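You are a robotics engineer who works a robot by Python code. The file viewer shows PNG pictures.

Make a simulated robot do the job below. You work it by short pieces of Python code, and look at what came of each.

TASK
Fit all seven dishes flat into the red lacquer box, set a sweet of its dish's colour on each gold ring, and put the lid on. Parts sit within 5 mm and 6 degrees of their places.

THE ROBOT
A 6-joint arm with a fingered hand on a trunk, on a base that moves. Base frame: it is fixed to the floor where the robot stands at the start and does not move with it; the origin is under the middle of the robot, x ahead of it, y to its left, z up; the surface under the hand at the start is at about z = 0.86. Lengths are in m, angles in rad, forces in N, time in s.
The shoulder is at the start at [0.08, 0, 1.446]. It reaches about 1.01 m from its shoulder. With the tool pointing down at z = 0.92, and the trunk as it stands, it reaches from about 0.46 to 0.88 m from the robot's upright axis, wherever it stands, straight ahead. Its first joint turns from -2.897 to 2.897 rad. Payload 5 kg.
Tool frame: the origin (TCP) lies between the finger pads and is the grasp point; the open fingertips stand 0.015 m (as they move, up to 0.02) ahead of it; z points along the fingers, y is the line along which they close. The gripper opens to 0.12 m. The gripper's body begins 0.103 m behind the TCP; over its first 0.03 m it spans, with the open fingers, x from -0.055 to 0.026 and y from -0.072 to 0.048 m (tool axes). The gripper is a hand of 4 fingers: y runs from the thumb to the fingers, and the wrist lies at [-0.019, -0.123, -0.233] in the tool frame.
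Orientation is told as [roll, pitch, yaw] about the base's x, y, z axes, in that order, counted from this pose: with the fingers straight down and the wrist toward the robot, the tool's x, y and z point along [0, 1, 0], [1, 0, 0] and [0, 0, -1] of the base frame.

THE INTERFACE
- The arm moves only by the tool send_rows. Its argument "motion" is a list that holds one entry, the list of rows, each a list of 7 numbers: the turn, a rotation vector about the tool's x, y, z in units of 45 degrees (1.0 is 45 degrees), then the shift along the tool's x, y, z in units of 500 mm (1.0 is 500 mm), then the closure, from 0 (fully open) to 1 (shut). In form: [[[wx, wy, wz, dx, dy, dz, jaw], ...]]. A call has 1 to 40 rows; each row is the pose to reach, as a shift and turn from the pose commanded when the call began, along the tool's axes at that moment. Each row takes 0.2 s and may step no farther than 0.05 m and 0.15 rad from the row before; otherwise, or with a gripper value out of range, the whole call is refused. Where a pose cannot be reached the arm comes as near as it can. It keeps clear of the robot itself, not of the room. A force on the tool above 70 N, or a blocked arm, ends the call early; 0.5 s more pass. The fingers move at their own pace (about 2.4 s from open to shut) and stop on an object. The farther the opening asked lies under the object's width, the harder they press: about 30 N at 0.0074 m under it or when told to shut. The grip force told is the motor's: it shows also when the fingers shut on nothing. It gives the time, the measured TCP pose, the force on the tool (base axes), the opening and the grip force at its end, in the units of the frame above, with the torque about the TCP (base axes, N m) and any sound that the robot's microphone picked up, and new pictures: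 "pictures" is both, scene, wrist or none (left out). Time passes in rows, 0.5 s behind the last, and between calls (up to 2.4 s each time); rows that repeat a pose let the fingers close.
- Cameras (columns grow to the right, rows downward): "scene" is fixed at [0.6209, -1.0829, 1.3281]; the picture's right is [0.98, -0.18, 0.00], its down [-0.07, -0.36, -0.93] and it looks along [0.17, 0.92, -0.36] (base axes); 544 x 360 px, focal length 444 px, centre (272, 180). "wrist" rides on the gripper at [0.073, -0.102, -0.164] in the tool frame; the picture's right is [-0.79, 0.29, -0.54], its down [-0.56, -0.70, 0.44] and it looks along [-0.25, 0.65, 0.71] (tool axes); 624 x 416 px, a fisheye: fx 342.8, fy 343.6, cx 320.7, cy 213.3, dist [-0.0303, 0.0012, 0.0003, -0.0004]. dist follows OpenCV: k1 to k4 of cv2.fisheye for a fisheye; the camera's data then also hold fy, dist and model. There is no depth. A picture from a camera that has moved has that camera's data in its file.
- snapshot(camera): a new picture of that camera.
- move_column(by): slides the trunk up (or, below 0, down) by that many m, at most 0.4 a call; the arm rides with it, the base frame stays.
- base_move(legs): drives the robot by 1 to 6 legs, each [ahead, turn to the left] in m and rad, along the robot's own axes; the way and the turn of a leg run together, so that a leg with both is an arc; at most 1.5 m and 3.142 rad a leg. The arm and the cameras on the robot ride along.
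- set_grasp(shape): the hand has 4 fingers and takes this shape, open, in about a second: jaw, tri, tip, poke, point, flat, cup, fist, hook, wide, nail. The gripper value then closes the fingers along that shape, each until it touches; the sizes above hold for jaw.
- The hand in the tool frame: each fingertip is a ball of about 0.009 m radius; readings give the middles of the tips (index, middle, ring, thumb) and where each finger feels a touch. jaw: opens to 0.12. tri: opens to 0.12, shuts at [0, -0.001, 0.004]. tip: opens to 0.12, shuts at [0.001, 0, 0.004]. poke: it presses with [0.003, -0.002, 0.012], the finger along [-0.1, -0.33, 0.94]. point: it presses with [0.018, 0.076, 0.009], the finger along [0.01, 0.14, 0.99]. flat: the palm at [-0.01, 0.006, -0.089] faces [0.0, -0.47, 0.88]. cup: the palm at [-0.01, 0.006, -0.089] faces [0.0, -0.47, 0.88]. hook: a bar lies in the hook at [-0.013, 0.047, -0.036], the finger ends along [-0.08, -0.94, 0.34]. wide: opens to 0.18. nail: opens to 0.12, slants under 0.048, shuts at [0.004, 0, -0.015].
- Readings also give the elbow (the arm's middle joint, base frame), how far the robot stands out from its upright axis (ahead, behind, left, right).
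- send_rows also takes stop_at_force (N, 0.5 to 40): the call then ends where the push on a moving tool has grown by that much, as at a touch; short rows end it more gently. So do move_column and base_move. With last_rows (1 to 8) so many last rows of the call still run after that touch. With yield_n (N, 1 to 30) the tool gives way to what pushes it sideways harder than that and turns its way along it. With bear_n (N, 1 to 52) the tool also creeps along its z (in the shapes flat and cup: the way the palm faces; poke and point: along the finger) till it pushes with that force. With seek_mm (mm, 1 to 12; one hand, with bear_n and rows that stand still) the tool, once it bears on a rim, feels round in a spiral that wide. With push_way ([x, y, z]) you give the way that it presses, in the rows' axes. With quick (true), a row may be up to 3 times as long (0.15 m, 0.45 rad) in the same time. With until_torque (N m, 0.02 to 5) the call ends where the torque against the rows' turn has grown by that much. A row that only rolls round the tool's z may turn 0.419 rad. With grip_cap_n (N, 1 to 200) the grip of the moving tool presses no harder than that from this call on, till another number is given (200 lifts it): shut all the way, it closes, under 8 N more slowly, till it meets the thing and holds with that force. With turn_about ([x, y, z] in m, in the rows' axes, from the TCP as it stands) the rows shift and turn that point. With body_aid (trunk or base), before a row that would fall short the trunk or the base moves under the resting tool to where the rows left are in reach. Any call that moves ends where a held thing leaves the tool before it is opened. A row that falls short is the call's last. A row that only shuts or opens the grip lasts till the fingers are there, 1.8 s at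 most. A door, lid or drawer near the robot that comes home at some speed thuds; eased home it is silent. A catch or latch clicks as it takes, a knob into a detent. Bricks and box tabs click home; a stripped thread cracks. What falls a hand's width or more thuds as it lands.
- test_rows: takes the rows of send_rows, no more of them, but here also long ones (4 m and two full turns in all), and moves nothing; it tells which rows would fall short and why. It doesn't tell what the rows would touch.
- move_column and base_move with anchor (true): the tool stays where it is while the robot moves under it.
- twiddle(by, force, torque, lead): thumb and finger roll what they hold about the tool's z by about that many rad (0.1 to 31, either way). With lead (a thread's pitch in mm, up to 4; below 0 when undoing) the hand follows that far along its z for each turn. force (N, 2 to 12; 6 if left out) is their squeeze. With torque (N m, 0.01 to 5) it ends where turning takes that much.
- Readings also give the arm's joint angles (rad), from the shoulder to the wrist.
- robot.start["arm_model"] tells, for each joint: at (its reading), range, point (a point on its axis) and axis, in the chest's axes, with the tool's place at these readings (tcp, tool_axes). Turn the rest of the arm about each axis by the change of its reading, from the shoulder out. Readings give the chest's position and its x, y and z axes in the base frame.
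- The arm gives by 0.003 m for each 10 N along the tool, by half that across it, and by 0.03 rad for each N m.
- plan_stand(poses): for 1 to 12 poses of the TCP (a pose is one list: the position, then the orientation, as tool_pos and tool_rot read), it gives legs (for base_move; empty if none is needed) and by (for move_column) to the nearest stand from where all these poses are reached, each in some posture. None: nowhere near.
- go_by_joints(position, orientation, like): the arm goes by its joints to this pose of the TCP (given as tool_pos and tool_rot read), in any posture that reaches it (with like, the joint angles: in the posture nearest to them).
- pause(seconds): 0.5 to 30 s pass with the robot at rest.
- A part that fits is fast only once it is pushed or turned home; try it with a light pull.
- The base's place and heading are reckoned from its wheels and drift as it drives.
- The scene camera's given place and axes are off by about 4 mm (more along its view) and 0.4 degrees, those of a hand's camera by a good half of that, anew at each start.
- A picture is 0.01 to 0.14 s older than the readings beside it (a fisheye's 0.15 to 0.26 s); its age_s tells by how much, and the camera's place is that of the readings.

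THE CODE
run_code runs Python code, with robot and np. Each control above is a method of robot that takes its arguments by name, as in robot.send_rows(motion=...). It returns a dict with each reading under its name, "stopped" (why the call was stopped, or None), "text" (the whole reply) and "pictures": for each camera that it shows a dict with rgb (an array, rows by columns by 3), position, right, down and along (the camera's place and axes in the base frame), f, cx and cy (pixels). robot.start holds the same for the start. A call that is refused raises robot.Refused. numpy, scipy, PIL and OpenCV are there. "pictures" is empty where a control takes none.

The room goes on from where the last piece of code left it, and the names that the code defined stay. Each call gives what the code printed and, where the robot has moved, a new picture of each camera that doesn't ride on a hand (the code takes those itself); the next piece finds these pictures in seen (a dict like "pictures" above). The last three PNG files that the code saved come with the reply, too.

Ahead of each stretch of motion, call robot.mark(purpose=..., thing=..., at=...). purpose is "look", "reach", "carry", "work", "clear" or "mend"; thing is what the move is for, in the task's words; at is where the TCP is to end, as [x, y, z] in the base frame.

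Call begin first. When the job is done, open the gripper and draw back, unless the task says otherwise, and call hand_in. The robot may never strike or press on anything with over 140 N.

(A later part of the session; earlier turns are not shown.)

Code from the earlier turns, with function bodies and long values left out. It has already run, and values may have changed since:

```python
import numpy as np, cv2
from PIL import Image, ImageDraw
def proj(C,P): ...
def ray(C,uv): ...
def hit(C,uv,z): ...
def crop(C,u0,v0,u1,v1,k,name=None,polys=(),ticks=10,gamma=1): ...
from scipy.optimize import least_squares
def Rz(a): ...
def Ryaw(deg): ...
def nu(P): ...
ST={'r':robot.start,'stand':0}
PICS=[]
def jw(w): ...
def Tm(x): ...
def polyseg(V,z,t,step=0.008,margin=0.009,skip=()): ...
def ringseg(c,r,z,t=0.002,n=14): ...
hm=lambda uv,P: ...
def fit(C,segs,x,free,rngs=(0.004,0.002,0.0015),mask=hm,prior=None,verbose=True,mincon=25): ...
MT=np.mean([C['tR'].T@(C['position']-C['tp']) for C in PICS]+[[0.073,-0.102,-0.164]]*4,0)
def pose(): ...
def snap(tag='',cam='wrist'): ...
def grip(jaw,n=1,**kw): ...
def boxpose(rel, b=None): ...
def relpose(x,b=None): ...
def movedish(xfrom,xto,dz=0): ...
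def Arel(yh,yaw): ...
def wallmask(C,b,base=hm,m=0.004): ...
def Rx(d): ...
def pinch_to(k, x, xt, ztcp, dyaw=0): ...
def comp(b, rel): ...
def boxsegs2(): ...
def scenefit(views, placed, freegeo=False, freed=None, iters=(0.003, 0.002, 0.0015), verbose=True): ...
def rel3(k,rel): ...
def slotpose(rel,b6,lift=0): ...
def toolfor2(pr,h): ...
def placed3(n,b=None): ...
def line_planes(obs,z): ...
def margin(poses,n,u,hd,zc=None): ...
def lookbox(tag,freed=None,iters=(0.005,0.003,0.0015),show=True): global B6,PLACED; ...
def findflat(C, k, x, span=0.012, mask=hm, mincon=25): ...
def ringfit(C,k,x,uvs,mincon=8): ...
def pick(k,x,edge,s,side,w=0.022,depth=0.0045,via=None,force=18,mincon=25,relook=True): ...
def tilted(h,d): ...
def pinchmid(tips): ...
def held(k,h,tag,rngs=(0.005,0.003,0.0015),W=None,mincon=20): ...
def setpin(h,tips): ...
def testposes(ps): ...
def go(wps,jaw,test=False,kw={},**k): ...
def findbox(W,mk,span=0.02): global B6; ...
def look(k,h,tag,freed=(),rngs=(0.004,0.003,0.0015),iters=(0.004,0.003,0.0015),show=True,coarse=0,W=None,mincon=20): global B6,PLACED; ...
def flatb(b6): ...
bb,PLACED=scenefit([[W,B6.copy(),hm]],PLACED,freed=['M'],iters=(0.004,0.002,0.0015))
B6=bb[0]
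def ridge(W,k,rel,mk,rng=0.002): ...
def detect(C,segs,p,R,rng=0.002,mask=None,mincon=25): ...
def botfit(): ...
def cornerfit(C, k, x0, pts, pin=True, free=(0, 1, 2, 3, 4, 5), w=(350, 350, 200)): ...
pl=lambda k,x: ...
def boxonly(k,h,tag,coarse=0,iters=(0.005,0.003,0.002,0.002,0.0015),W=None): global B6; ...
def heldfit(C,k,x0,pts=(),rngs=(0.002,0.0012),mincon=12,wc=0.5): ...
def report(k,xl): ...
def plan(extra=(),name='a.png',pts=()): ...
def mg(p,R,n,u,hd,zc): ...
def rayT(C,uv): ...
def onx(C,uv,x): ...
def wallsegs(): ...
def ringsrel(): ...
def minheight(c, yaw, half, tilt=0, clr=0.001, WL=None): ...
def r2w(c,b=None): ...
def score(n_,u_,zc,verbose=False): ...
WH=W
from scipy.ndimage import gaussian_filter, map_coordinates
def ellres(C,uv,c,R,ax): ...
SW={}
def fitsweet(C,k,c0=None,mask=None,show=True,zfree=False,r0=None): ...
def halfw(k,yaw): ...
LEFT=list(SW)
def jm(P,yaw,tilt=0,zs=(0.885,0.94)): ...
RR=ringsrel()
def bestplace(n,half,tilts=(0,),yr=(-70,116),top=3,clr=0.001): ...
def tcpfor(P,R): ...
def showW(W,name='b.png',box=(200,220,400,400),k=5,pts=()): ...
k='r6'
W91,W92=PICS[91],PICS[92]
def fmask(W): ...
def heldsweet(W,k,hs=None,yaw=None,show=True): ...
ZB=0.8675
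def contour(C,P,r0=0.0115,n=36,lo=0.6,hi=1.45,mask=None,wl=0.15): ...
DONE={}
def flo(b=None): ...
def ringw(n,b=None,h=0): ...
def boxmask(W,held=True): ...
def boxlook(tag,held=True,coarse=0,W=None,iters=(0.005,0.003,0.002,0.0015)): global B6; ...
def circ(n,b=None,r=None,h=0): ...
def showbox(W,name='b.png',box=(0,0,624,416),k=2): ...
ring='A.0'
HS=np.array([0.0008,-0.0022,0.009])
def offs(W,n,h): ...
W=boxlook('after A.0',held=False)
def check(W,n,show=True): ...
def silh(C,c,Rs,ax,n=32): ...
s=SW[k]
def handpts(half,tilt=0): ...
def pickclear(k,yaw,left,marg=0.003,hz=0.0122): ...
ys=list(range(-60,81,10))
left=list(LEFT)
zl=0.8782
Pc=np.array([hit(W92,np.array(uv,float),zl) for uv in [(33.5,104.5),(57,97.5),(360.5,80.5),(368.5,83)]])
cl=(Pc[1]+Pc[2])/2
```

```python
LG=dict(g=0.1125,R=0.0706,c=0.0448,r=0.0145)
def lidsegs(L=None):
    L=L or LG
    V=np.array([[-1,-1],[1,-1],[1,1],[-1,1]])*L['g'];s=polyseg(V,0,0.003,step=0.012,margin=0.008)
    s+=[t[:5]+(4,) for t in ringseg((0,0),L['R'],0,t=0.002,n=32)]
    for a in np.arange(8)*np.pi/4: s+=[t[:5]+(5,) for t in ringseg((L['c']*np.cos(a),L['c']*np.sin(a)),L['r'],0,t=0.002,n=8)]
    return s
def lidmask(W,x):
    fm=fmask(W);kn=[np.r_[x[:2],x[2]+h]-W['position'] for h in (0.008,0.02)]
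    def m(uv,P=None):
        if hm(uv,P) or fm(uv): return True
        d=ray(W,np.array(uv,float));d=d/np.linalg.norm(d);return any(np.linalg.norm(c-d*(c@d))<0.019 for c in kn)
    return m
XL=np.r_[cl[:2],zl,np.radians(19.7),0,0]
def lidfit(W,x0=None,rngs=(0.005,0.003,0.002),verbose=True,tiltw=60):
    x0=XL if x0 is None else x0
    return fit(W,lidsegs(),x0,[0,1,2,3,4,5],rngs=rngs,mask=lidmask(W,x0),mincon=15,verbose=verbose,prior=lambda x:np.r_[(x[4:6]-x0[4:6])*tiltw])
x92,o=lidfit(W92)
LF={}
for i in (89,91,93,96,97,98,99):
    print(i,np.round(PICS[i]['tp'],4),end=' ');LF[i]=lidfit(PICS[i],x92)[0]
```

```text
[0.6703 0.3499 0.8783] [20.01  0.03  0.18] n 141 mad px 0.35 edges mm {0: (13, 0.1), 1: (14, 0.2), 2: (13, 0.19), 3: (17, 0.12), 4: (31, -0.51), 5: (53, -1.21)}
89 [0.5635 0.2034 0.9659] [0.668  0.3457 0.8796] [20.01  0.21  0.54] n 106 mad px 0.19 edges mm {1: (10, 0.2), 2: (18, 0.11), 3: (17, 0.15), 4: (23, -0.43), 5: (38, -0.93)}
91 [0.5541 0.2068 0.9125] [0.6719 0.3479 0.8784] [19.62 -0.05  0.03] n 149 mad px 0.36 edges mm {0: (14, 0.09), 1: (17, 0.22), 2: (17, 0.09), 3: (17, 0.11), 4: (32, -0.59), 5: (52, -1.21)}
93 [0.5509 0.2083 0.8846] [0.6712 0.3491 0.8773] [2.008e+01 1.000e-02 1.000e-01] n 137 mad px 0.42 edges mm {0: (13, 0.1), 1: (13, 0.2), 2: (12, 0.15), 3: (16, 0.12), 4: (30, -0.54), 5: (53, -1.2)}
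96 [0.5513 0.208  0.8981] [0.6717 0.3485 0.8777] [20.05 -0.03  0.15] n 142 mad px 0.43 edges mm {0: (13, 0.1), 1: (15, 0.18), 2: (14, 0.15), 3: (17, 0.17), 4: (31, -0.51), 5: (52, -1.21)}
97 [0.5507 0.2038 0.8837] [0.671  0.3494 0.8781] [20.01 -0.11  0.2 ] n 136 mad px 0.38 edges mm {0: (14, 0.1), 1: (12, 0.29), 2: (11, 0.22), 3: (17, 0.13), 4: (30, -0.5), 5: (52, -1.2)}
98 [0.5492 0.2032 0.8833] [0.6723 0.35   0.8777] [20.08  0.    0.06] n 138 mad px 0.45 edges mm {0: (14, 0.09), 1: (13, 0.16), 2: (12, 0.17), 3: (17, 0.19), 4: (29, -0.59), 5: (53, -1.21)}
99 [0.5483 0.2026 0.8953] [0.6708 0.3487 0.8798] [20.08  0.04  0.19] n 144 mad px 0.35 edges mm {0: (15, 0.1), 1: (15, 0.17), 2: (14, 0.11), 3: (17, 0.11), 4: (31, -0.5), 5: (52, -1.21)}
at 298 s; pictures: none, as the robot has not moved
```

```python
LG.update(g=0.11265,R=0.0700,r=0.0133)
XL=np.r_[0.671,0.349,0.878,np.radians(20.0),0,0]
xh,o=lidfit(WH,XL)
def tolid(P,x): p,R=Tm(x);return (np.array(P)-p)@R
def fromlid(P,x): p,R=Tm(x);return p+R@np.array(P)
x97,o=lidfit(PICS[97],XL)
for kk in LEFT:
    s=SW[kk];out=[]
    for Wi,xi in ((WH,xh),(PICS[97],x97),(PICS[91],lidfit(PICS[91],XL,verbose=False)[0])):
        c0=fromlid(tolid(np.r_[s['c'][:2],xh[2]-0.0103+s['ax'][2]],np.r_[xh[:4],0,0]),xi);q=proj(Wi,c0)
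        if not(20<q[0]<600 and 20<q[1]<395): continue
        c,uv=fitsweet(Wi,kk,c0=c0,mask=fmask(Wi),show=False);out.append(tolid(c,xi))
    s['l']=np.mean(out,0);s['l'][2]=-0.0103+s['ax'][2];print(kk,np.round(np.array(out)[:,:2]*1e3,1).tolist())
for kk in LEFT: SW[kk]['c']=fromlid(SW[kk]['l'],XL)
ZB=0.8677
_pc=pickclear
def pickclear(k,yaw,left,marg=0.003,hz=0.0122):
    cl=_pc(k,yaw,left,marg,hz)
    P,r=handpts(halfw(k,yaw)+0.009+marg);N=nu((P-[0,0,0.004])@Ryaw(yaw).T+np.r_[SW[k]['c'][:2],ZB+hz])
    d=np.maximum(np.minimum.reduce([N[:,0]-0.4915,0.244-N[:,1],N[:,1]+0.036]),0)
    return min(cl,np.min(np.hypot(d,np.maximum(N[:,2]-0.8715,0))-r))
def table(left,ys=range(-65,81,10)):
    print('        ',list(ys))
    for kk in left: print(kk.ljust(3),str(round(np.degrees(SW[kk]['yaw']))).ljust(4),[int(round(pickclear(kk,y,left)*1e3)) for y in ys],np.round(nu(SW[kk]['c'])[:2],3))
table(LEFT)
print([np.round(nu(fromlid(tolid(hit(WH,np.array(uv,float),0.8725),xh),XL)),3) for uv in [(41,124),(165,92.5),(101.5,304),(229,395)]])
crop(WH,20,80,200,220,6,'a.png',ticks=10,gamma=0.9)
```

```text
[0.6687 0.3475 0.8782] [19.84  0.07  0.14] n 113 mad px 0.07 edges mm {1: (10, -0.03), 2: (18, -0.03), 3: (17, -0.01), 4: (23, -0.01), 5: (45, 0.0)}
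[0.671  0.3493 0.8782] [2.012e+01 1.000e-02 2.200e-01] n 137 mad px 0.04 edges mm {0: (14, -0.08), 1: (12, -0.01), 2: (11, -0.0), 3: (17, -0.0), 4: (29, 0.01), 5: (54, -0.0)}
w1 [[-230.6, 125.0]]
o1 [[-230.6, 81.7]]
r1 [[-230.7, 40.7], [-232.0, 42.0], [-230.9, 41.0]]
p1 [[-226.9, -7.5], [-228.5, -6.0], [-227.1, -7.1]]
r2 [[-230.8, -41.8], [-232.5, -39.9], [-230.9, -41.0]]
w2 [[-232.5, -92.7]]
r3 [[-156.4, 117.4], [-156.4, 117.8]]
g [[-183.1, 73.4], [-184.1, 74.6], [-183.3, 73.6]]
r4 [[-182.8, 20.1], [-184.3, 21.4], [-183.0, 20.6]]
p2 [[-178.3, -21.4], [-179.7, -19.5], [-178.0, -20.4]]
o2 [[-195.3, -56.1], [-197.0, -54.3], [-195.3, -55.2]]
r5 [[-157.3, -56.3], [-159.1, -54.9], [-157.4, -55.6]]
         [-65, -55, -45, -35, -25, -15, -5, 5, 15, 25, 35, 45, 55, 65, 75]
w1  0    [-6, -3, -1, -1, -1, -1, 0, -1, -1, -1, -1, 0, -1, -1, -2] [0.518 0.226]
o1  0    [-8, -5, -1, 4, 4, 1, -3, -6, -5, -1, -1, 0, 2, 4, 3] [0.518 0.183]
r1  21   [-6, -4, 0, 4, 1, -3, -4, -2, -1, -1, -1, -1, 0, 3, 1] [0.518 0.142]
p1  0    [-11, -7, -3, 2, 5, 0, -3, -3, -1, 2, 2, -1, -2, 0, -4] [0.522 0.094]
r2  20   [-10, -7, -2, -1, -6, -10, -12, -10, -7, -2, -1, -1, 1, -1, -6] [0.518 0.06 ]
w2  0    [4, 6, 9, 6, 4, 1, 0, -1, -1, -1, -1, -1, 0, -1, 1] [0.517 0.009]
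r3  24   [-1, -1, -1, 0, 0, -3, -4, -5, -6, -6, -5, -4, -2, 1, 0] [0.592 0.219]
g   0    [2, 4, 9, 14, 9, 5, 1, -1, -1, 1, 4, 7, 4, 0, -2] [0.565 0.175]
r4  8    [-10, -8, -4, 1, 4, 1, 0, 1, 4, 7, 3, 1, 1, 3, 6] [0.566 0.122]
p2  0    [-5, -6, -9, -9, -7, -2, 1, 0, 1, 4, 5, 4, -1, -4, -7] [0.571 0.081]
o2  0    [0, 5, 4, -1, -5, -8, -9, -9, -10, -9, -7, -3, -3, -8, -11] [0.554 0.046]
r5  110  [-2, -6, -8, -8, -5, -2, -3, -6, -8, -7, -5, -2, 0, 2, 6] [0.592 0.046]
[array([0.491, 0.239, 0.872]), array([0.629, 0.241, 0.872]), array([0.493, 0.065, 0.872]), array([ 0.543, -0.039,  0.872])]
at 298 s; pictures: a.png
```

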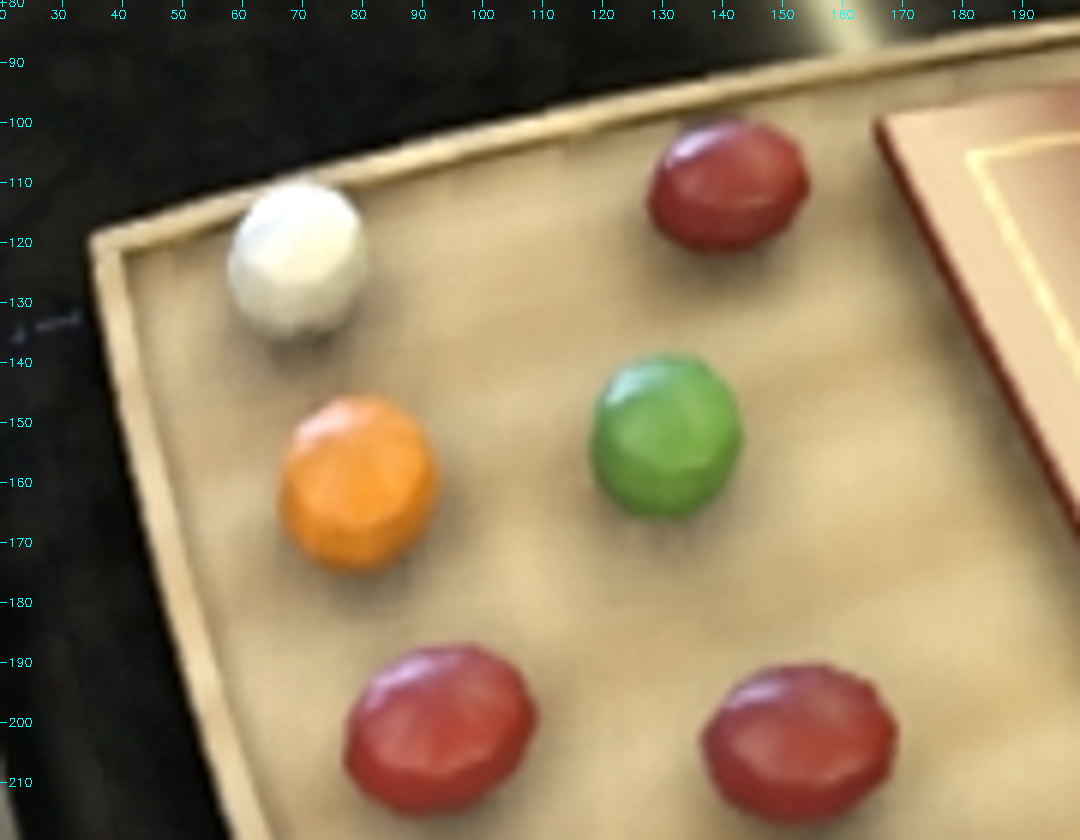

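```python
NAME={'r':'red sweet','o':'orange sweet','p':'purple sweet','w':'white sweet','g':'green sweet'}
T0=-0.8;PM=np.array([0.0005,-0.0014,0.0043])
def seesweet(W,k,zb=None):
    s=SW[k];n=0
    if zb is None:
        try:
            x,o=lidfit(W,XL,verbose=False);n=len(o)
        except Exception as e: n=0
        if n>45: c0=fromlid(s['l'],x);zb=c0[2]-s['ax'][2]
        else: zb=ZB;c0=s['c']
    else: c0=s['c']
    c,uv=fitsweet(W,k,c0=np.r_[c0[:2],zb+s['ax'][2]],mask=fmask(W),show=False)
    print(k,'lid n',n,'board z %.4f'%zb,'at',np.round(c,4),'pred',np.round(c0[:2],4),'n',len(uv),'in tool',np.round((c-W['tp'])@W['tR']*1e3,1));s['c']=c
    return c,uv,zb
def approach(k,yaw,off=0,wm=0.008,zc=0.937):
    R=Ryaw(yaw)@Rx(T0);c=SW[k]['c'];wo=2*halfw(k,yaw)+wm;p,R0_=pose()
    robot.mark(purpose='reach',thing=NAME[k[0]],at=[float(c[0]),float(c[1]),0.8835])
    t=tcpfor(np.r_[c[:2],ZB+0.038],R)+R[:,1]*off
    w=[(np.r_[t[:2],zc],R),(t,R)]
    if p[2]<zc-0.012: w=[(np.r_[p[:2],zc],R0_)]+w
    go(w,jw(wo),v=0.045,wr=0.13,blend=0.03,acc=2.5,jaw0=ST['jaw'],jspan=(0.2,0.7))
    W=snap('low '+k);c,uv,zb=seesweet(W,k);showW(W,'a.png',box=(180,200,400,400),k=4,pts=uv);return W,c,zb,R
def descend(k,c,zb,R,off=0):
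    t=tcpfor(np.r_[c[:2],zb+0.0113],R)+R[:,1]*off
    r=go([(t+[0,0,0.014],R),(t-[0,0,0.0025],R)],ST['jaw'],v=0.006,blend=0.005,acc=1,kw=dict(stop_at_force=3))
    W=snap('down '+k);c,uv,_=seesweet(W,k,zb=W['tp'][2]-0.0157);showW(W,pts=uv);print(W['tips'][[0,3]].tolist());return W,c
k='g'
W,c,zb,R=approach(k,-33)
W,c=descend(k,c,zb,R)
```

```text
t 300.6 stop None pos [0.4736, 0.3552, 0.908] rpy [  0.   -1.  -33.1] F [0.0, 0.5, -0.3] T [0.03, -0.03, -0.03] w 0.0326 gf 0.1
  | joints allow a turn about the tool's z of: [0.873, -2.269]
pic 104 low g
g lid n 149 board z 0.8684 at [0.4756 0.3603 0.8792] pred [0.4766 0.359 ] n 31 in tool [ 6.4 -2.9 29.4]
t 302.1 stop None pos [0.4762, 0.3597, 0.8826] rpy [  0.   -1.1 -32.9] F [0.3, 0.9, 1.9] T [0.03, 0.07, 0.0] w 0.0326 gf 0.0
  | touch: [-, -, -, [0.0048, -0.0315, 0.0153]]
  | joints allow a turn about the tool's z of: [0.873, -2.618]
pic 105 down g
g lid n 0 board z 0.8668 at [0.4739 0.3644 0.8776] pred [0.4756 0.3603] n 30 in tool [ 3.1 -4.8  4.8]
[[0.0003, 0.0245, 0.0053], [-0.0007, -0.0252, 0.0044]]
at 302 s; pictures: scene, a.png, b.png
```

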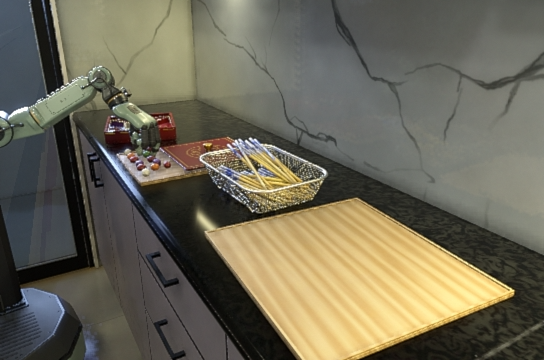

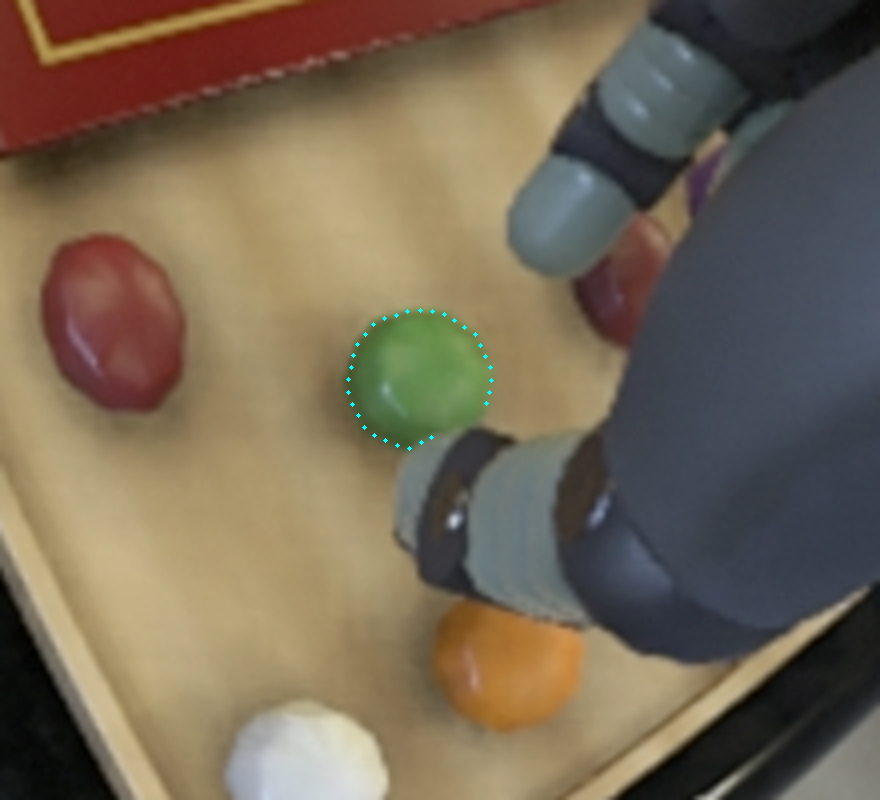

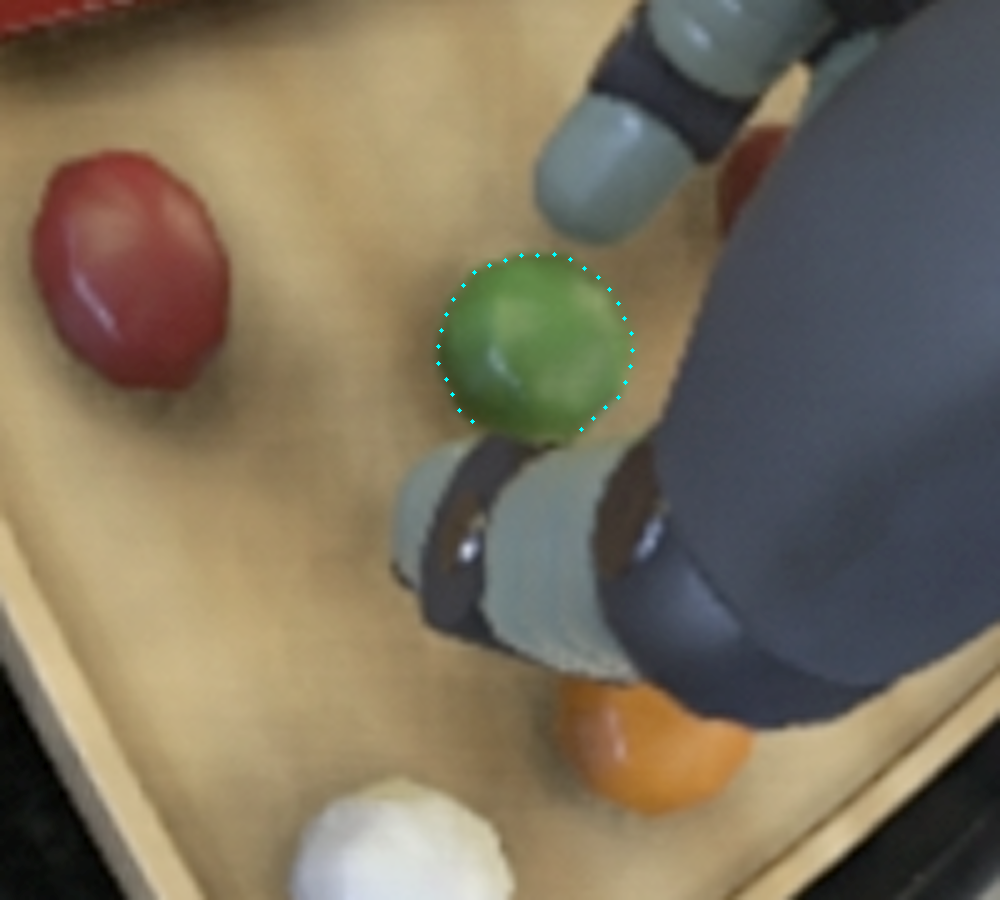

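```python
def incam(W,x):
    p,R=Tm(x);C=dict(W);C['position']=(W['position']-p)@R
    for a in ('right','down','along'): C[a]=W[a]@R
    C['tp']=(W['tp']-p)@R;C['tR']=R.T@W['tR'];return C
VC={}
for i in (55,89,91,92,97,104,105):
    x0=XL if i!=55 else XL+[0.002,-0.005,0,0,0,0]
    x,o=lidfit(PICS[i],x0,rngs=(0.006,0.004,0.003,0.002),tiltw=20);VC[i]=incam(PICS[i],x)
print('tcp over lid',VC[105]['tp'],VC[97]['tp'])
for kk in LEFT:
    s=SW[kk];ob=[]
    for i,C in VC.items():
        if i==55: continue
        q=proj(C,s['l'])
        if not(20<q[0]<600 and 20<q[1]<398) or fmask(C)(q): continue
        uv=contour(C,s['l'],r0=0.0118,lo=0.6,hi=1.45,mask=fmask(C))
        if len(uv)>20: ob.append((i,C,uv))
    red=kk[0]=='r'
    def f(y): return np.concatenate([ellres(C,uv,y[:3],Rz(y[6] if red else 0),np.array([y[3],y[4] if red else y[3],y[5]])) for i,C,uv in ob]+[[(y[5]-s['ax'][2])*300,(y[4]-s['ax'][1])*30]])
    r=least_squares(f,np.r_[s['l'],s['ax'],s['yaw']-XL[3]],loss='soft_l1',f_scale=0.3,x_scale=[.001]*6+[.1])
    print(kk,[o[0] for o in ob],np.round(r.x[:2]*1e3,1),'h %.1f'%((r.x[2]+0.0103)*1e3),np.round(r.x[3:6]*1e3,1),round(np.degrees(r.x[6]+XL[3])),'mad %.2f'%np.median(abs(r.fun)));s['fit']=r.x
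```

```text
[0.669  0.3446 0.8791] [20.05 -0.15 -0.04] n 41 mad px 0.05 edges mm {0: (4, -0.1), 3: (6, -0.05), 4: (10, 0.06), 5: (21, 0.0)}
[0.6687 0.3475 0.8783] [19.85  0.07  0.14] n 113 mad px 0.08 edges mm {1: (10, -0.0), 2: (18, 0.0), 3: (17, -0.01), 4: (23, -0.0), 5: (45, -0.0)}
[0.672  0.3479 0.8784] [19.64 -0.04  0.02] n 149 mad px 0.02 edges mm {0: (14, -0.05), 1: (17, -0.03), 2: (17, -0.02), 3: (17, -0.0), 4: (32, -0.01), 5: (52, -0.0)}
[0.6702 0.3497 0.8784] [20.09  0.11  0.2 ] n 141 mad px 0.07 edges mm {0: (13, -0.11), 1: (14, -0.04), 2: (13, 0.0), 3: (16, 0.0), 4: (31, 0.01), 5: (54, -0.01)}
[0.671  0.3492 0.8782] [20.11  0.    0.22] n 137 mad px 0.03 edges mm {0: (14, -0.05), 1: (12, -0.02), 2: (11, -0.0), 3: (17, -0.0), 4: (29, 0.01), 5: (54, -0.0)}
[0.6743 0.3528 0.8796] [20.13 -0.24 -0.26] n 149 mad px 0.06 edges mm {0: (15, -0.12), 1: (18, -0.03), 2: (18, -0.01), 3: (13, -0.01), 4: (32, -0.01), 5: (53, -0.01)}
[0.6745 0.3525 0.8745] [19.9  -2.92 -0.98] n 95 mad px 0.50 edges mm {0: (16, 0.38), 1: (6, -0.43), 2: (18, -0.35), 3: (12, 0.16), 4: (17, 0.83), 5: (26, 0.57)}
tcp over lid [-0.18425743  0.07336626  0.01168195] [-0.1629194  -0.09519931  0.00503174]
w1 [89, 104, 105] [-231.2  125.6] h 11.0 [10.9 11.4 12.4] 0 mad 0.70
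o1 [89] [-270.8  -78.7] h 249.0 [ 0.6 12.3  0.7] 0 mad 0.02
r1 [89, 91, 92, 97] [-231.    41.9] h 7.7 [14.2 11.1  7.2] 22 mad 0.35
p1 [89, 91, 92, 97] [-228.9   -6.3] h 18.4 [-5.6 12.  11.2] 0 mad 0.00
r2 [89, 91, 92, 97] [-231.1  -41.2] h 6.9 [-20.5  11.    9.5] 20 mad 0.00
w2 [89, 97] [-232.3  -92.6] h 7.4 [11.7 11.4 10.3] 0 mad 0.37
r3 [89, 91, 104, 105] [-156.   118.7] h 8.1 [14.2 11.1  9.9] 15 mad 0.26
g [89, 91, 92, 97, 104, 105] [-183.5   74.4] h 9.7 [11.7 11.9 11.9] 0 mad 0.38
r4 [89, 91, 92, 97] [-182.4   21.4] h 6.7 [14.3 11.1  8.4] 8 mad 0.26
p2 [89, 91, 92, 97] [-180.   -20.2] h 15.1 [-5.6 12.  11.2] 0 mad 0.00
o2 [89, 91, 92, 97] [-194.8  -56.1] h 4.0 [-5.  12.3 10. ] 0 mad 0.00
r5 [89, 91, 92, 97] [-156.5  -56.2] h 5.7 [-20.5  11.    9.5] 101 mad 0.00
at 302 s; pictures: none, as the robot has not moved
```

```python
def ellres(C,uv,c,R,ax):
    D=ray(C,np.array(uv))@R/ax;o=(C['position']-c)@R/ax
    t=-(D@o)/(D*D).sum(1);return (np.linalg.norm(o+D*t[:,None],axis=1)-1)*11.5
def lidfind(W,x0=None,verbose=False):
    x0=XL if x0 is None else x0;mk=lidmask(W,x0);sg=lidsegs();c=np.array([s[0] for s in sg]);n=np.array([s[2] for s in sg]);p,R=Tm(x0)
    P0=p+c@R.T;N=n@R.T;uv=proj(W,P0);ok=np.array([(5<q[0]<618 and 5<q[1]<410 and not mk(q)) for q in uv])
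    if ok.sum()<25: return x0,[]
    img=W['rgb'].astype(float)@[0.3,1,-0.3];best=None
    for dz in (-0.003,0,0.003):
      for dx in np.arange(-0.008,0.0081,0.001):
        for dy in np.arange(-0.008,0.0081,0.001):
            P=P0[ok]+[dx,dy,dz];v=[]
            for o in (0,-0.003,0.003):
                q=proj(W,P+N[ok]*o);v.append(map_coordinates(img,[q[:,1],q[:,0]],order=1,mode='nearest'))
            sc=np.clip(np.minimum(v[0]-v[1],v[0]-v[2]),-30,40).sum()
            if best is None or sc>best[0]: best=(sc,dx,dy,dz)
    return lidfit(W,x0+np.r_[best[1:],0,0,0],rngs=(0.003,0.002,0.002),verbose=verbose,tiltw=40)
x,o=lidfind(PICS[105],verbose=True);VC[105]=incam(PICS[105],x);print('tcp over lid',VC[105]['tp'],VC[104]['tp'])
for kk in LEFT:
    s=SW[kk];ob=[]
    for i,C in VC.items():
        if i==55: continue
        q=proj(C,s['l'])
        if not(20<q[0]<600 and 20<q[1]<398) or fmask(C)(q): continue
        uv=contour(C,s['l'],r0=0.0118,lo=0.6,hi=1.45,mask=fmask(C))
        if len(uv)>20: ob.append((i,C,uv))
    red=kk[0]=='r'
    def f(y): return np.concatenate([ellres(C,uv,y[:3],Rz(y[6] if red else 0),np.array([y[3],y[4] if red else y[3],y[5]])) for i,C,uv in ob]+[[(y[5]-s['ax'][2])*300,(y[4]-s['ax'][1])*30,(y[2]-s['l'][2])*100]])
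    r=least_squares(f,np.r_[s['l'],s['ax'],s['yaw']-XL[3]],loss='soft_l1',f_scale=0.3,x_scale=[.001]*6+[.1])
    print(kk,[o[0] for o in ob],np.round(r.x[:2]*1e3,1),'h %.1f'%((r.x[2]+0.0103)*1e3),np.round(r.x[3:6]*1e3,1),round(np.degrees(r.x[6]+XL[3])),'mad %.2f'%np.median(abs(r.fun)));s['fit']=r.x
```

```text
[0.6741 0.354  0.8722] [20.19  0.19  0.13] n 141 mad px 0.01 edges mm {0: (16, 0.01), 1: (13, -0.12), 2: (18, 0.0), 3: (12, -0.01), 4: (29, 0.0), 5: (53, -0.0)}
tcp over lid [-0.18401742  0.07326216  0.00985367] [-0.18762162  0.06950158  0.02998052]
w1 [89, 104, 105] [-230.8  126.1] h 10.4 [11.2 11.4 13.2] 0 mad 0.33
o1 [89] [-230.5   81.1] h 10.3 [11.9 12.3 11.1] 0 mad 0.17
r1 [89, 91, 92, 97] [-231.    41.9] h 7.6 [14.3 10.9 10. ] 20 mad 0.32
p1 [89, 91, 92, 97] [-227.4   -6.6] h 9.7 [11.9 12.  10.3] 0 mad 0.44
r2 [89, 91, 92, 97] [-231.1  -41.1] h 6.1 [14.5 11.1  9.3] 20 mad 0.39
w2 [89, 97] [-232.3  -92.6] h 7.3 [ 11.6  11.4 -11.6] 0 mad 0.39
r3 [89, 91, 104, 105] [-156.  119.] h 7.8 [14.1 11.  10.2] 14 mad 0.21
g [89, 91, 92, 97, 104, 105] [-183.4   74.5] h 9.4 [11.6 11.9 12.3] 0 mad 0.31
r4 [89, 91, 92, 97] [-182.4   21.3] h 6.7 [14.3 11.   9.9] 7 mad 0.26
p2 [89, 91, 92, 97] [-176.8  -20.3] h 6.5 [12.1 12.  12.3] 0 mad 0.41
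o2 [89, 91, 92, 97] [-194.9  -55.7] h 6.5 [12.5 12.3  9.3] 0 mad 0.38
r5 [89, 91, 92, 97] [-156.1  -56.2] h 5.5 [14.5 10.9 10.5] 109 mad 0.37
at 302 s; pictures: none, as the robot has not moved
```

```python
print({a:PICS[105].get(a) for a in PICS[105] if a not in ('rgb',)})
W=snap('down g again');print(W.get('age_s'),W['tp'],W['raw'][0])
x,o=lidfind(W,verbose=True);C=incam(W,x);print(C['tp'])
for i in (99,100): x_,o=lidfind(PICS[i],verbose=True)
showW(W)
```

```text
{'position': array([0.42775539, 0.47761203, 1.04491449]), 'right': array([-0.19605517, -0.81404257,  0.54671479]), 'down': array([-0.88584968, -0.09206111, -0.4547473 ]), 'along': array([ 0.42051483, -0.57346268, -0.7030703 ]), 'f': 342.8, 'cx': 320.7, 'cy': 213.3, 'fy': 343.6, 'dist': array([-0.0303,  0.0012,  0.0003, -0.0004]), 'model': 'fisheye', 'age_s': 0.241, 'raw': (array([0.47538694, 0.35920024, 0.8844321 ]), array([[ 0.5445229 ,  0.83856447,  0.01744796],
       [ 0.83874501, -0.544436  , -0.00981064],
       [ 0.00127244,  0.01997651, -0.99979964]])), 'meas': (array([0.4762, 0.3597, 0.8826]), array([[ 5.43834791e-01,  8.39024470e-01,  1.67827271e-02],
       [ 8.39192302e-01, -5.43726027e-01, -1.08759707e-02],
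       [ 8.67361738e-19,  1.99986667e-02, -9.99800007e-01]])), 'tp': array([0.47613566, 0.35926865, 0.88248067]), 'tR': array([[ 5.44428326e-01,  8.38686428e-01,  1.42433526e-02],
       [ 8.38807310e-01, -5.44355986e-01, -8.88015295e-03],
       [ 3.05790465e-04,  1.67820351e-02, -9.99859125e-01]]), 'tag': 'down g', 'stand': 13, 'tips': array([[ 0.0003,  0.0245,  0.0053],
       [-0.0109, -0.0037, -0.0566],
       [-0.0331, -0.0083, -0.0654],
       [-0.0007, -0.0252,  0.0044]])}
pic 106 down g again
0.241 [0.47613566 0.35926865 0.88248067] [0.47538694 0.35920024 0.8844321 ]
[0.6741 0.354  0.8722] [20.19  0.18  0.13] n 140 mad px 0.01 edges mm {0: (15, -0.03), 1: (13, -0.04), 2: (18, 0.0), 3: (12, -0.0), 4: (29, 0.0), 5: (53, -0.0)}
[-0.18401434  0.07326315  0.0098226 ]
[0.6708 0.3487 0.8799] [20.13  0.09  0.19] n 144 mad px 0.07 edges mm {0: (15, -0.01), 1: (15, -0.2), 2: (14, -0.05), 3: (17, -0.0), 4: (30, 0.1), 5: (53, -0.0)}
[0.6708 0.3487 0.8799] [20.12  0.09  0.18] n 144 mad px 0.07 edges mm {0: (15, 0.01), 1: (15, -0.2), 2: (14, -0.05), 3: (17, -0.01), 4: (30, 0.09), 5: (53, -0.01)}
at 302 s; pictures: b.png
```

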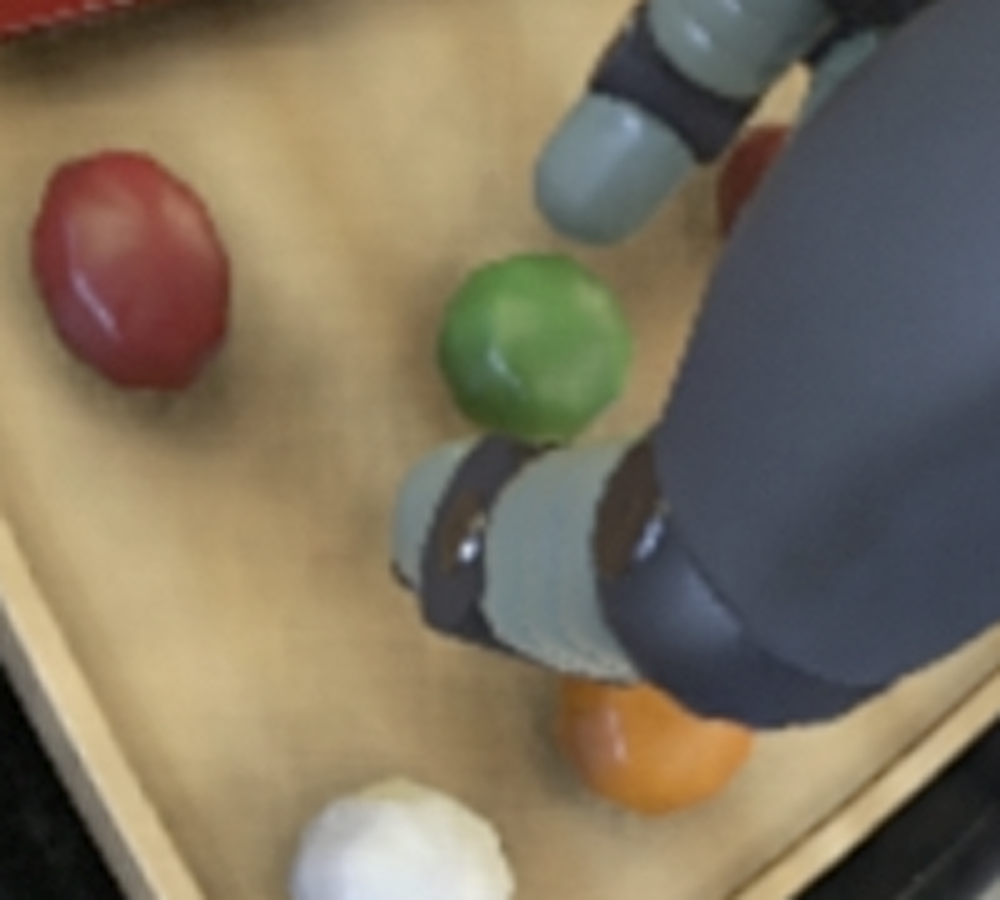

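```python
HH={'r':(0.0070,[0.01435,0.011,0.010]),'g':(0.0094,[0.0117,0.0117,0.012]),'o':(0.0078,[0.0123,0.0123,0.010]),'p':(0.0088,[0.012,0.012,0.0115]),'w':(0.0095,[0.0114,0.0114,0.012])}
for kk,s in SW.items():
    s['h']=HH[kk[0]][0];s['ax']=np.array(HH[kk[0]][1])
    if kk in LEFT:
        s['l']=np.r_[s['fit'][:2],-0.0103+s['h']];s['c']=fromlid(s['l'],XL)
        if kk[0]=='r': s['yaw']=s['fit'][6]+XL[3]
def seesweet(W,k):
    s=SW[k];x,o=lidfind(W);n=len(o)
    if n>45: c0=fromlid(s['l'],x);zb=c0[2]-s['h']
    else: zb=ZB;c0=np.r_[s['c'][:2],zb+s['h']]
    c,uv=fitsweet(W,k,c0=c0,mask=fmask(W),show=False)
    print(k,'lid n',n,'board z %.4f'%zb,'at',np.round(c,4),'pred',np.round(c0[:2],4),'n',len(uv),'in tool',np.round((c-W['tp'])@W['tR']*1e3,1));s['c']=c
    return c,uv,zb
def pinch(k,ring,force=2.5):
    global HS
    p,R=pose();SW[k]['Rh']=R.T@Rz(SW[k]['yaw'])
    robot.mark(purpose='carry',thing=NAME[k[0]],at=[float(v) for v in np.r_[r2w(RR[ring]),0.89]])
    grip(1.0,1,grip_cap_n=force)
    r=go([(p+[0,0,0.014],R)],1.0,v=0.005,acc=1,hold=1)
    W=snap('lifted '+k);h0=np.array([0.0005,-0.002,0.0157-SW[k]['h']]);h,uv=heldsweet(W,k,hs=h0);showW(W,pts=uv)
    # along the view ray, at the height that the board gave
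    d=h-MT;h2=MT+d*(h0[2]-MT[2])/d[2];mid=(W['tips'][0]+W['tips'][3])/2;HS=(h+h2)/2;print('HS',np.round(HS*1e3,1),np.round(h2*1e3,1));return r
r=pinch('g','Q.0')
```

```text
t 303.2 stop None pos [0.4758, 0.36, 0.8822] rpy [  0.1  -1.  -32.9] F [-0.8, 1.1, 2.4] T [0.04, 0.03, 0.03] w 0.0206 gf 2.4
  | mean force: [-0.39, 0.38, 2.0]
  | touch: [[-0.0006, 0.0114, 0.0051], -, -, [0.0014, -0.0179, 0.0086]]
  | joints allow a turn about the tool's z of: [0.873, -2.618]
tips [[0.0011, 0.0184, 0.0049], [-0.0105, -0.0041, -0.0578], [-0.033, -0.0079, -0.0673], [0.0002, -0.0203, 0.0035]]
t 304.5 stop None pos [0.4749, 0.3594, 0.8967] rpy [ -0.1  -0.6 -33.1] F [-0.3, 0.7, -0.2] T [-0.02, -0.01, -0.03] w 0.0175 gf 2.3
  | touch: [[0.0016, 0.0124, 0.0054], -, -, [-0.0007, -0.0133, 0.0049]]
  | joints allow a turn about the tool's z of: [0.873, -2.443]
pic 107 lifted g
held g [-0.8 -1.4  8.3] n 28 mad 0.17 mid [ 1.  -1.3  4. ]
HS [-0.4 -2.   7.3] [ 0.  -2.5  6.3]
at 304 s; pictures: scene, b.png
```

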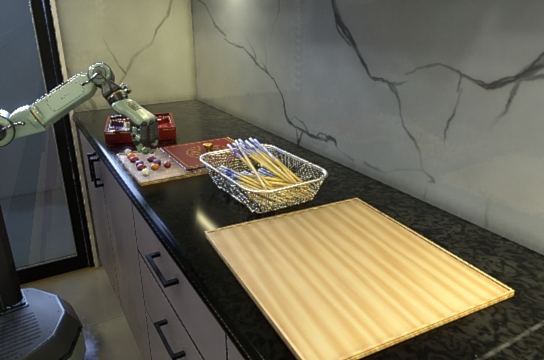

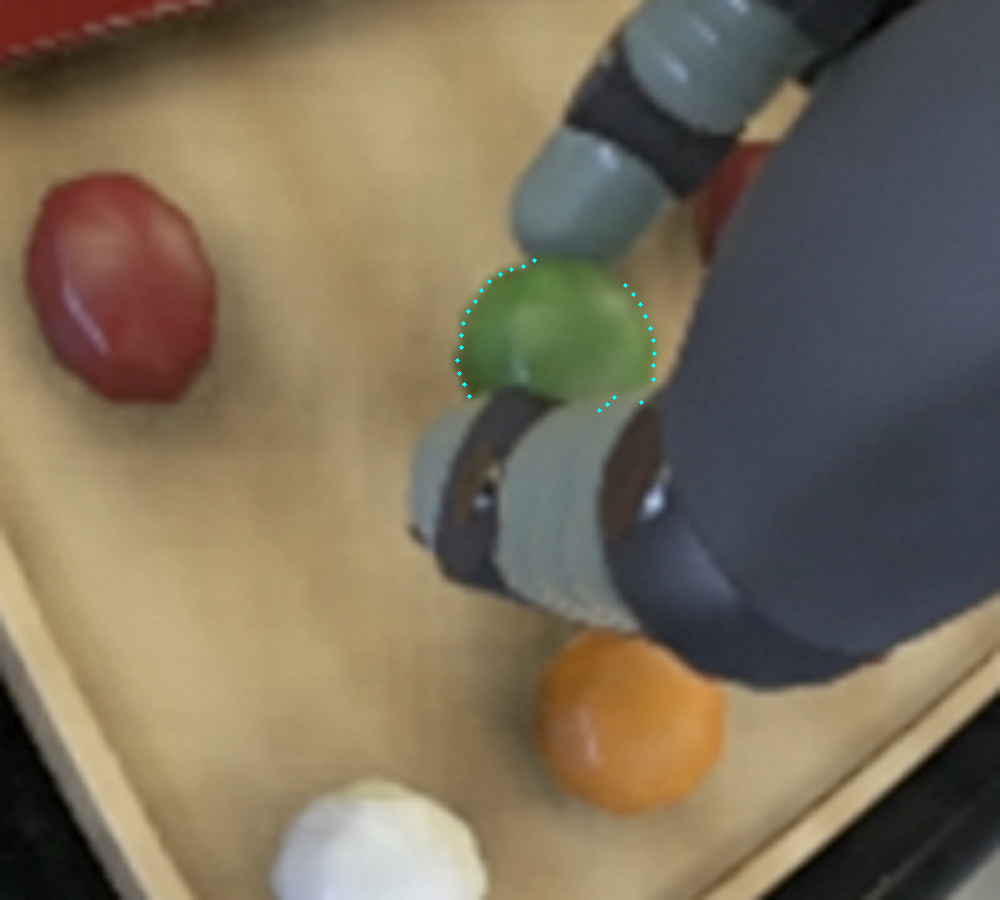

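```python
def Rplace(yb,tilt): return Ryaw(yb+np.degrees(B6[3]))@Rx(T0+tilt)
def carry(k,ring,yb,tilt=0,hh=0.047,zc=0.942):
    Rp=Rplace(yb,tilt);hv=ringw(ring,flatb(B6),hh)-Rp@HS;p,R=pose()
    go([(np.r_[p[:2],zc],R),(np.r_[hv[:2],max(zc,hv[2]+0.012)],Rp),(hv,Rp)],1.0,v=0.04,wr=0.12,blend=0.035,acc=3,hold=1)
    W=boxlook('over '+ring,coarse=0.008);showbox(W,'a.png');return W
def lower(k,ring,yb,tilt=0,hp=None):
    # hp: height of the pinch middle over the floor (None: down to the floor)
    Rp=Rplace(yb,tilt);pm=np.array([0,0,0.004]);t=ringw(ring,B6,0)-Rp@HS
    t[2]=ringw(ring,B6,(0.0105 if hp is None else hp))[2]-(Rp@pm)[2]
    p,_=pose();w=[(np.r_[t[:2],(p[2]+t[2])/2],Rp),(t,Rp)]
    r=go(w,1.0,v=0.006,blend=0.006,acc=1,hold=1,kw=dict(stop_at_force=3))
    W=boxlook('down '+ring);o=offs(W,ring,HS);print('offset',np.round(o,1),'drop %.1f'%(o[2]-SW[k]['h']*1e3));showbox(W,box=(200,200,420,380),k=4);return W,o
k='g';ring='Q.0'
W=carry(k,ring,-5);W,o=lower(k,ring,-5)
```

```text
t 307.3 stop None pos [0.4323, 0.6483, 0.9261] rpy [ 0.1 -0.9 -0.1] F [0.2, 0.5, 0.4] T [-0.03, -0.03, -0.02] w 0.0175 gf 3.3
  | touch: [[-0.0003, 0.012, 0.0049], -, -, [-0.0006, -0.0122, 0.0051]]
  | joints allow a turn about the tool's z of: [1.047, -2.618]
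pic 108 over Q.0
coarse [ 1.7916279e+03  4.0000000e-04 -8.0000000e-04  0.0000000e+00]
box [0.4282 0.7045 0.9043] [5.18 0.34 0.01]
t 309.8 stop stopped in row 9: the force on the tool changed by as much as was asked; the commanded pose now lies on the row's line, as far along as the tool got pos [0.4351, 0.647, 0.8887] rpy [ 0.2 -0.8  0.4] F [0.1, 1.0, 0.9] T [0.02, -0.01, -0.01] w 0.0174 gf 2.4
  | touch: [[0.0009, 0.0118, 0.0047], -, -, [-0.0009, -0.014, 0.0071]]
  | joints allow a turn about the tool's z of: [1.571, -2.443]
  | stopped in row 9: the force on the tool changed by as much as was asked; the commanded pose now lies on the row's line, as far along as the tool got
pic 109 down Q.0
box [0.4281 0.7044 0.9055] [ 5.11 -0.08  0.02]
offset [ 0.7  0.6 11.4] drop 2.0
at 310 s; pictures: scene, a.png, b.png
```

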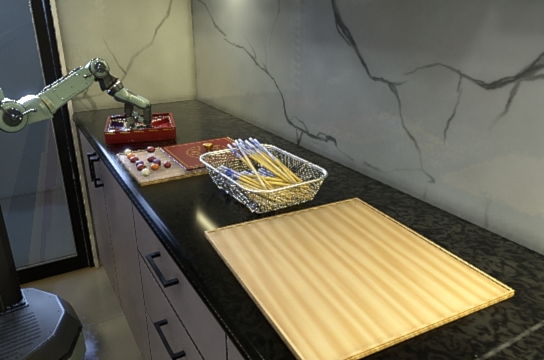

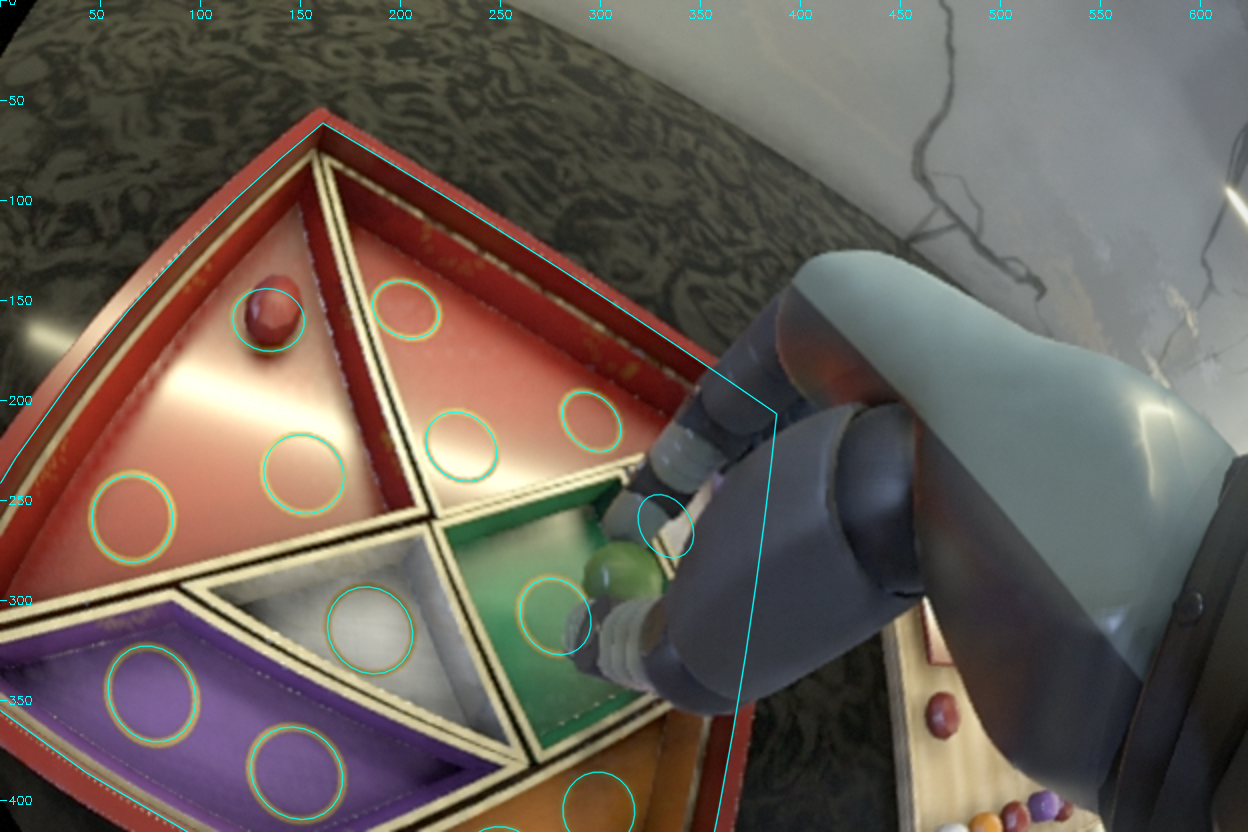

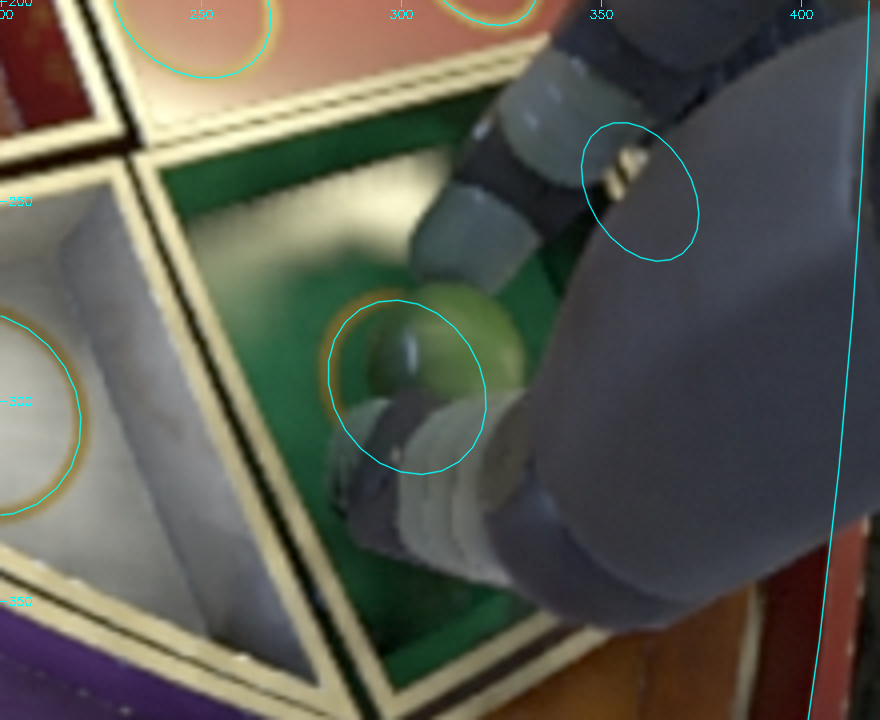

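```python
def release(k,ring,extra=0.008):
    p,R=pose();robot.mark(purpose='clear',thing=NAME[k[0]],at=[float(p[0]),float(p[1]),0.937])
    grip(jw(ST['r']['grip_width']+extra),1)
    DONE[ring]=k;LEFT.remove(k);SW[k]['yaw']=np.arctan2(*(R@SW[k]['Rh'])[1::-1,0])
    W=boxlook('released '+ring,held=False);overlay(W,[ring]);return W
def overlay(W,rings,name='b.png',k=7):
    ims=[]
    for n in rings:
        s=SW[DONE[n]];c=ringw(n,h=s['h']+0.001);q=proj(W,c);u0=int(np.clip(q[0]-45,0,534));v0=int(np.clip(q[1]-45,0,326))
        im=cv2.resize(W['rgb'][v0:v0+90,u0:u0+90],None,fx=k,fy=k,interpolation=cv2.INTER_CUBIC);im=(255*(im/255.)**0.7).astype(np.uint8)
        for P,col in ((circ(n),(255,255,255)),(silh(W,c,Rz(s['yaw']),s['ax']),(0,255,255))):
            for t in proj(W,P): cv2.circle(im,(int((t[0]-u0+.5)*k),int((t[1]-v0+.5)*k)),2,col,-1)
        ppm=np.linalg.norm(proj(W,c+W['right']*0.005)-q)*k;cv2.line(im,(10,20),(10+int(ppm),20),(255,255,0),3);cv2.putText(im,n+' 5mm',(10,45),0,0.7,(255,255,0),2);ims.append(im)
    while len(ims)>3 and len(ims)%3: ims.append(np.zeros_like(ims[0]))
    Image.fromarray(np.vstack([np.hstack(ims[i:i+3]) for i in range(0,len(ims),3)])).save(name)
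W=release('g','Q.0');overlay(PICS[108],['A.0'],'a.png')
table(LEFT)
```

```text
t 311.1 stop None pos [0.4352, 0.647, 0.8886] rpy [ 0.2 -0.8  0.4] F [0.2, 0.0, 0.5] T [0.04, 0.01, -0.01] w 0.0265 gf 0.1
  | mean force: [0.34, -0.21, 0.71]
  | touch: [-, -, -, [0.0051, -0.0297, 0.0159]]
  | joints allow a turn about the tool's z of: [1.571, -2.443]
tips [[0.0017, 0.0232, 0.0049], [-0.0108, -0.0038, -0.061], [-0.0326, -0.0067, -0.0706], [0.0001, -0.0267, 0.0041]]
pic 110 released Q.0
box [0.4282 0.7043 0.9055] [ 5.11 -0.11  0.06]
         [-65, -55, -45, -35, -25, -15, -5, 5, 15, 25, 35, 45, 55, 65, 75]
w1  0    [-4, -1, -1, -1, -1, -1, 0, -1, -1, -1, -1, 0, -1, -2, -2] [0.518 0.227]
o1  0    [-7, -4, -1, 4, 4, 2, 0, -1, -1, -1, -1, 0, 2, 4, 3] [0.518 0.182]
r1  20   [-5, -3, 0, 3, 3, -1, -2, -1, -1, -1, -1, -1, 1, 4, 1] [0.518 0.143]
p1  0    [-9, -6, -2, 2, 6, 3, 0, -1, 1, 2, 3, 1, 1, 2, -2] [0.522 0.095]
r2  20   [-8, -5, -2, 0, -4, -8, -10, -9, -5, -1, -1, -1, 1, 0, -5] [0.519 0.06 ]
w2  0    [5, 7, 9, 6, 4, 2, 0, -1, -1, -1, -1, 0, 1, 1, 3] [0.518 0.009]
r3  14   [-1, -1, -1, -1, -1, -3, -5, -6, -6, -6, -5, -4, -1, 0, -1] [0.593 0.221]
r4  7    [-8, -6, -3, 2, 6, 3, 2, 3, 6, 9, 5, 3, 3, 5, 8] [0.567 0.123]
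p2  0    [-3, -5, -7, -7, -4, -1, 4, 3, 4, 7, 8, 5, 1, -3, -5] [0.573 0.081]
o2  0    [2, 6, 5, 1, -3, -6, -7, -7, -7, -7, -5, -1, -2, -6, -9] [0.555 0.046]
r5  109  [-1, -4, -6, -6, -3, -3, -4, -4, -5, -5, -4, -3, -2, 1, 4] [0.594 0.045]
at 311 s; pictures: scene, b.png, a.png
```

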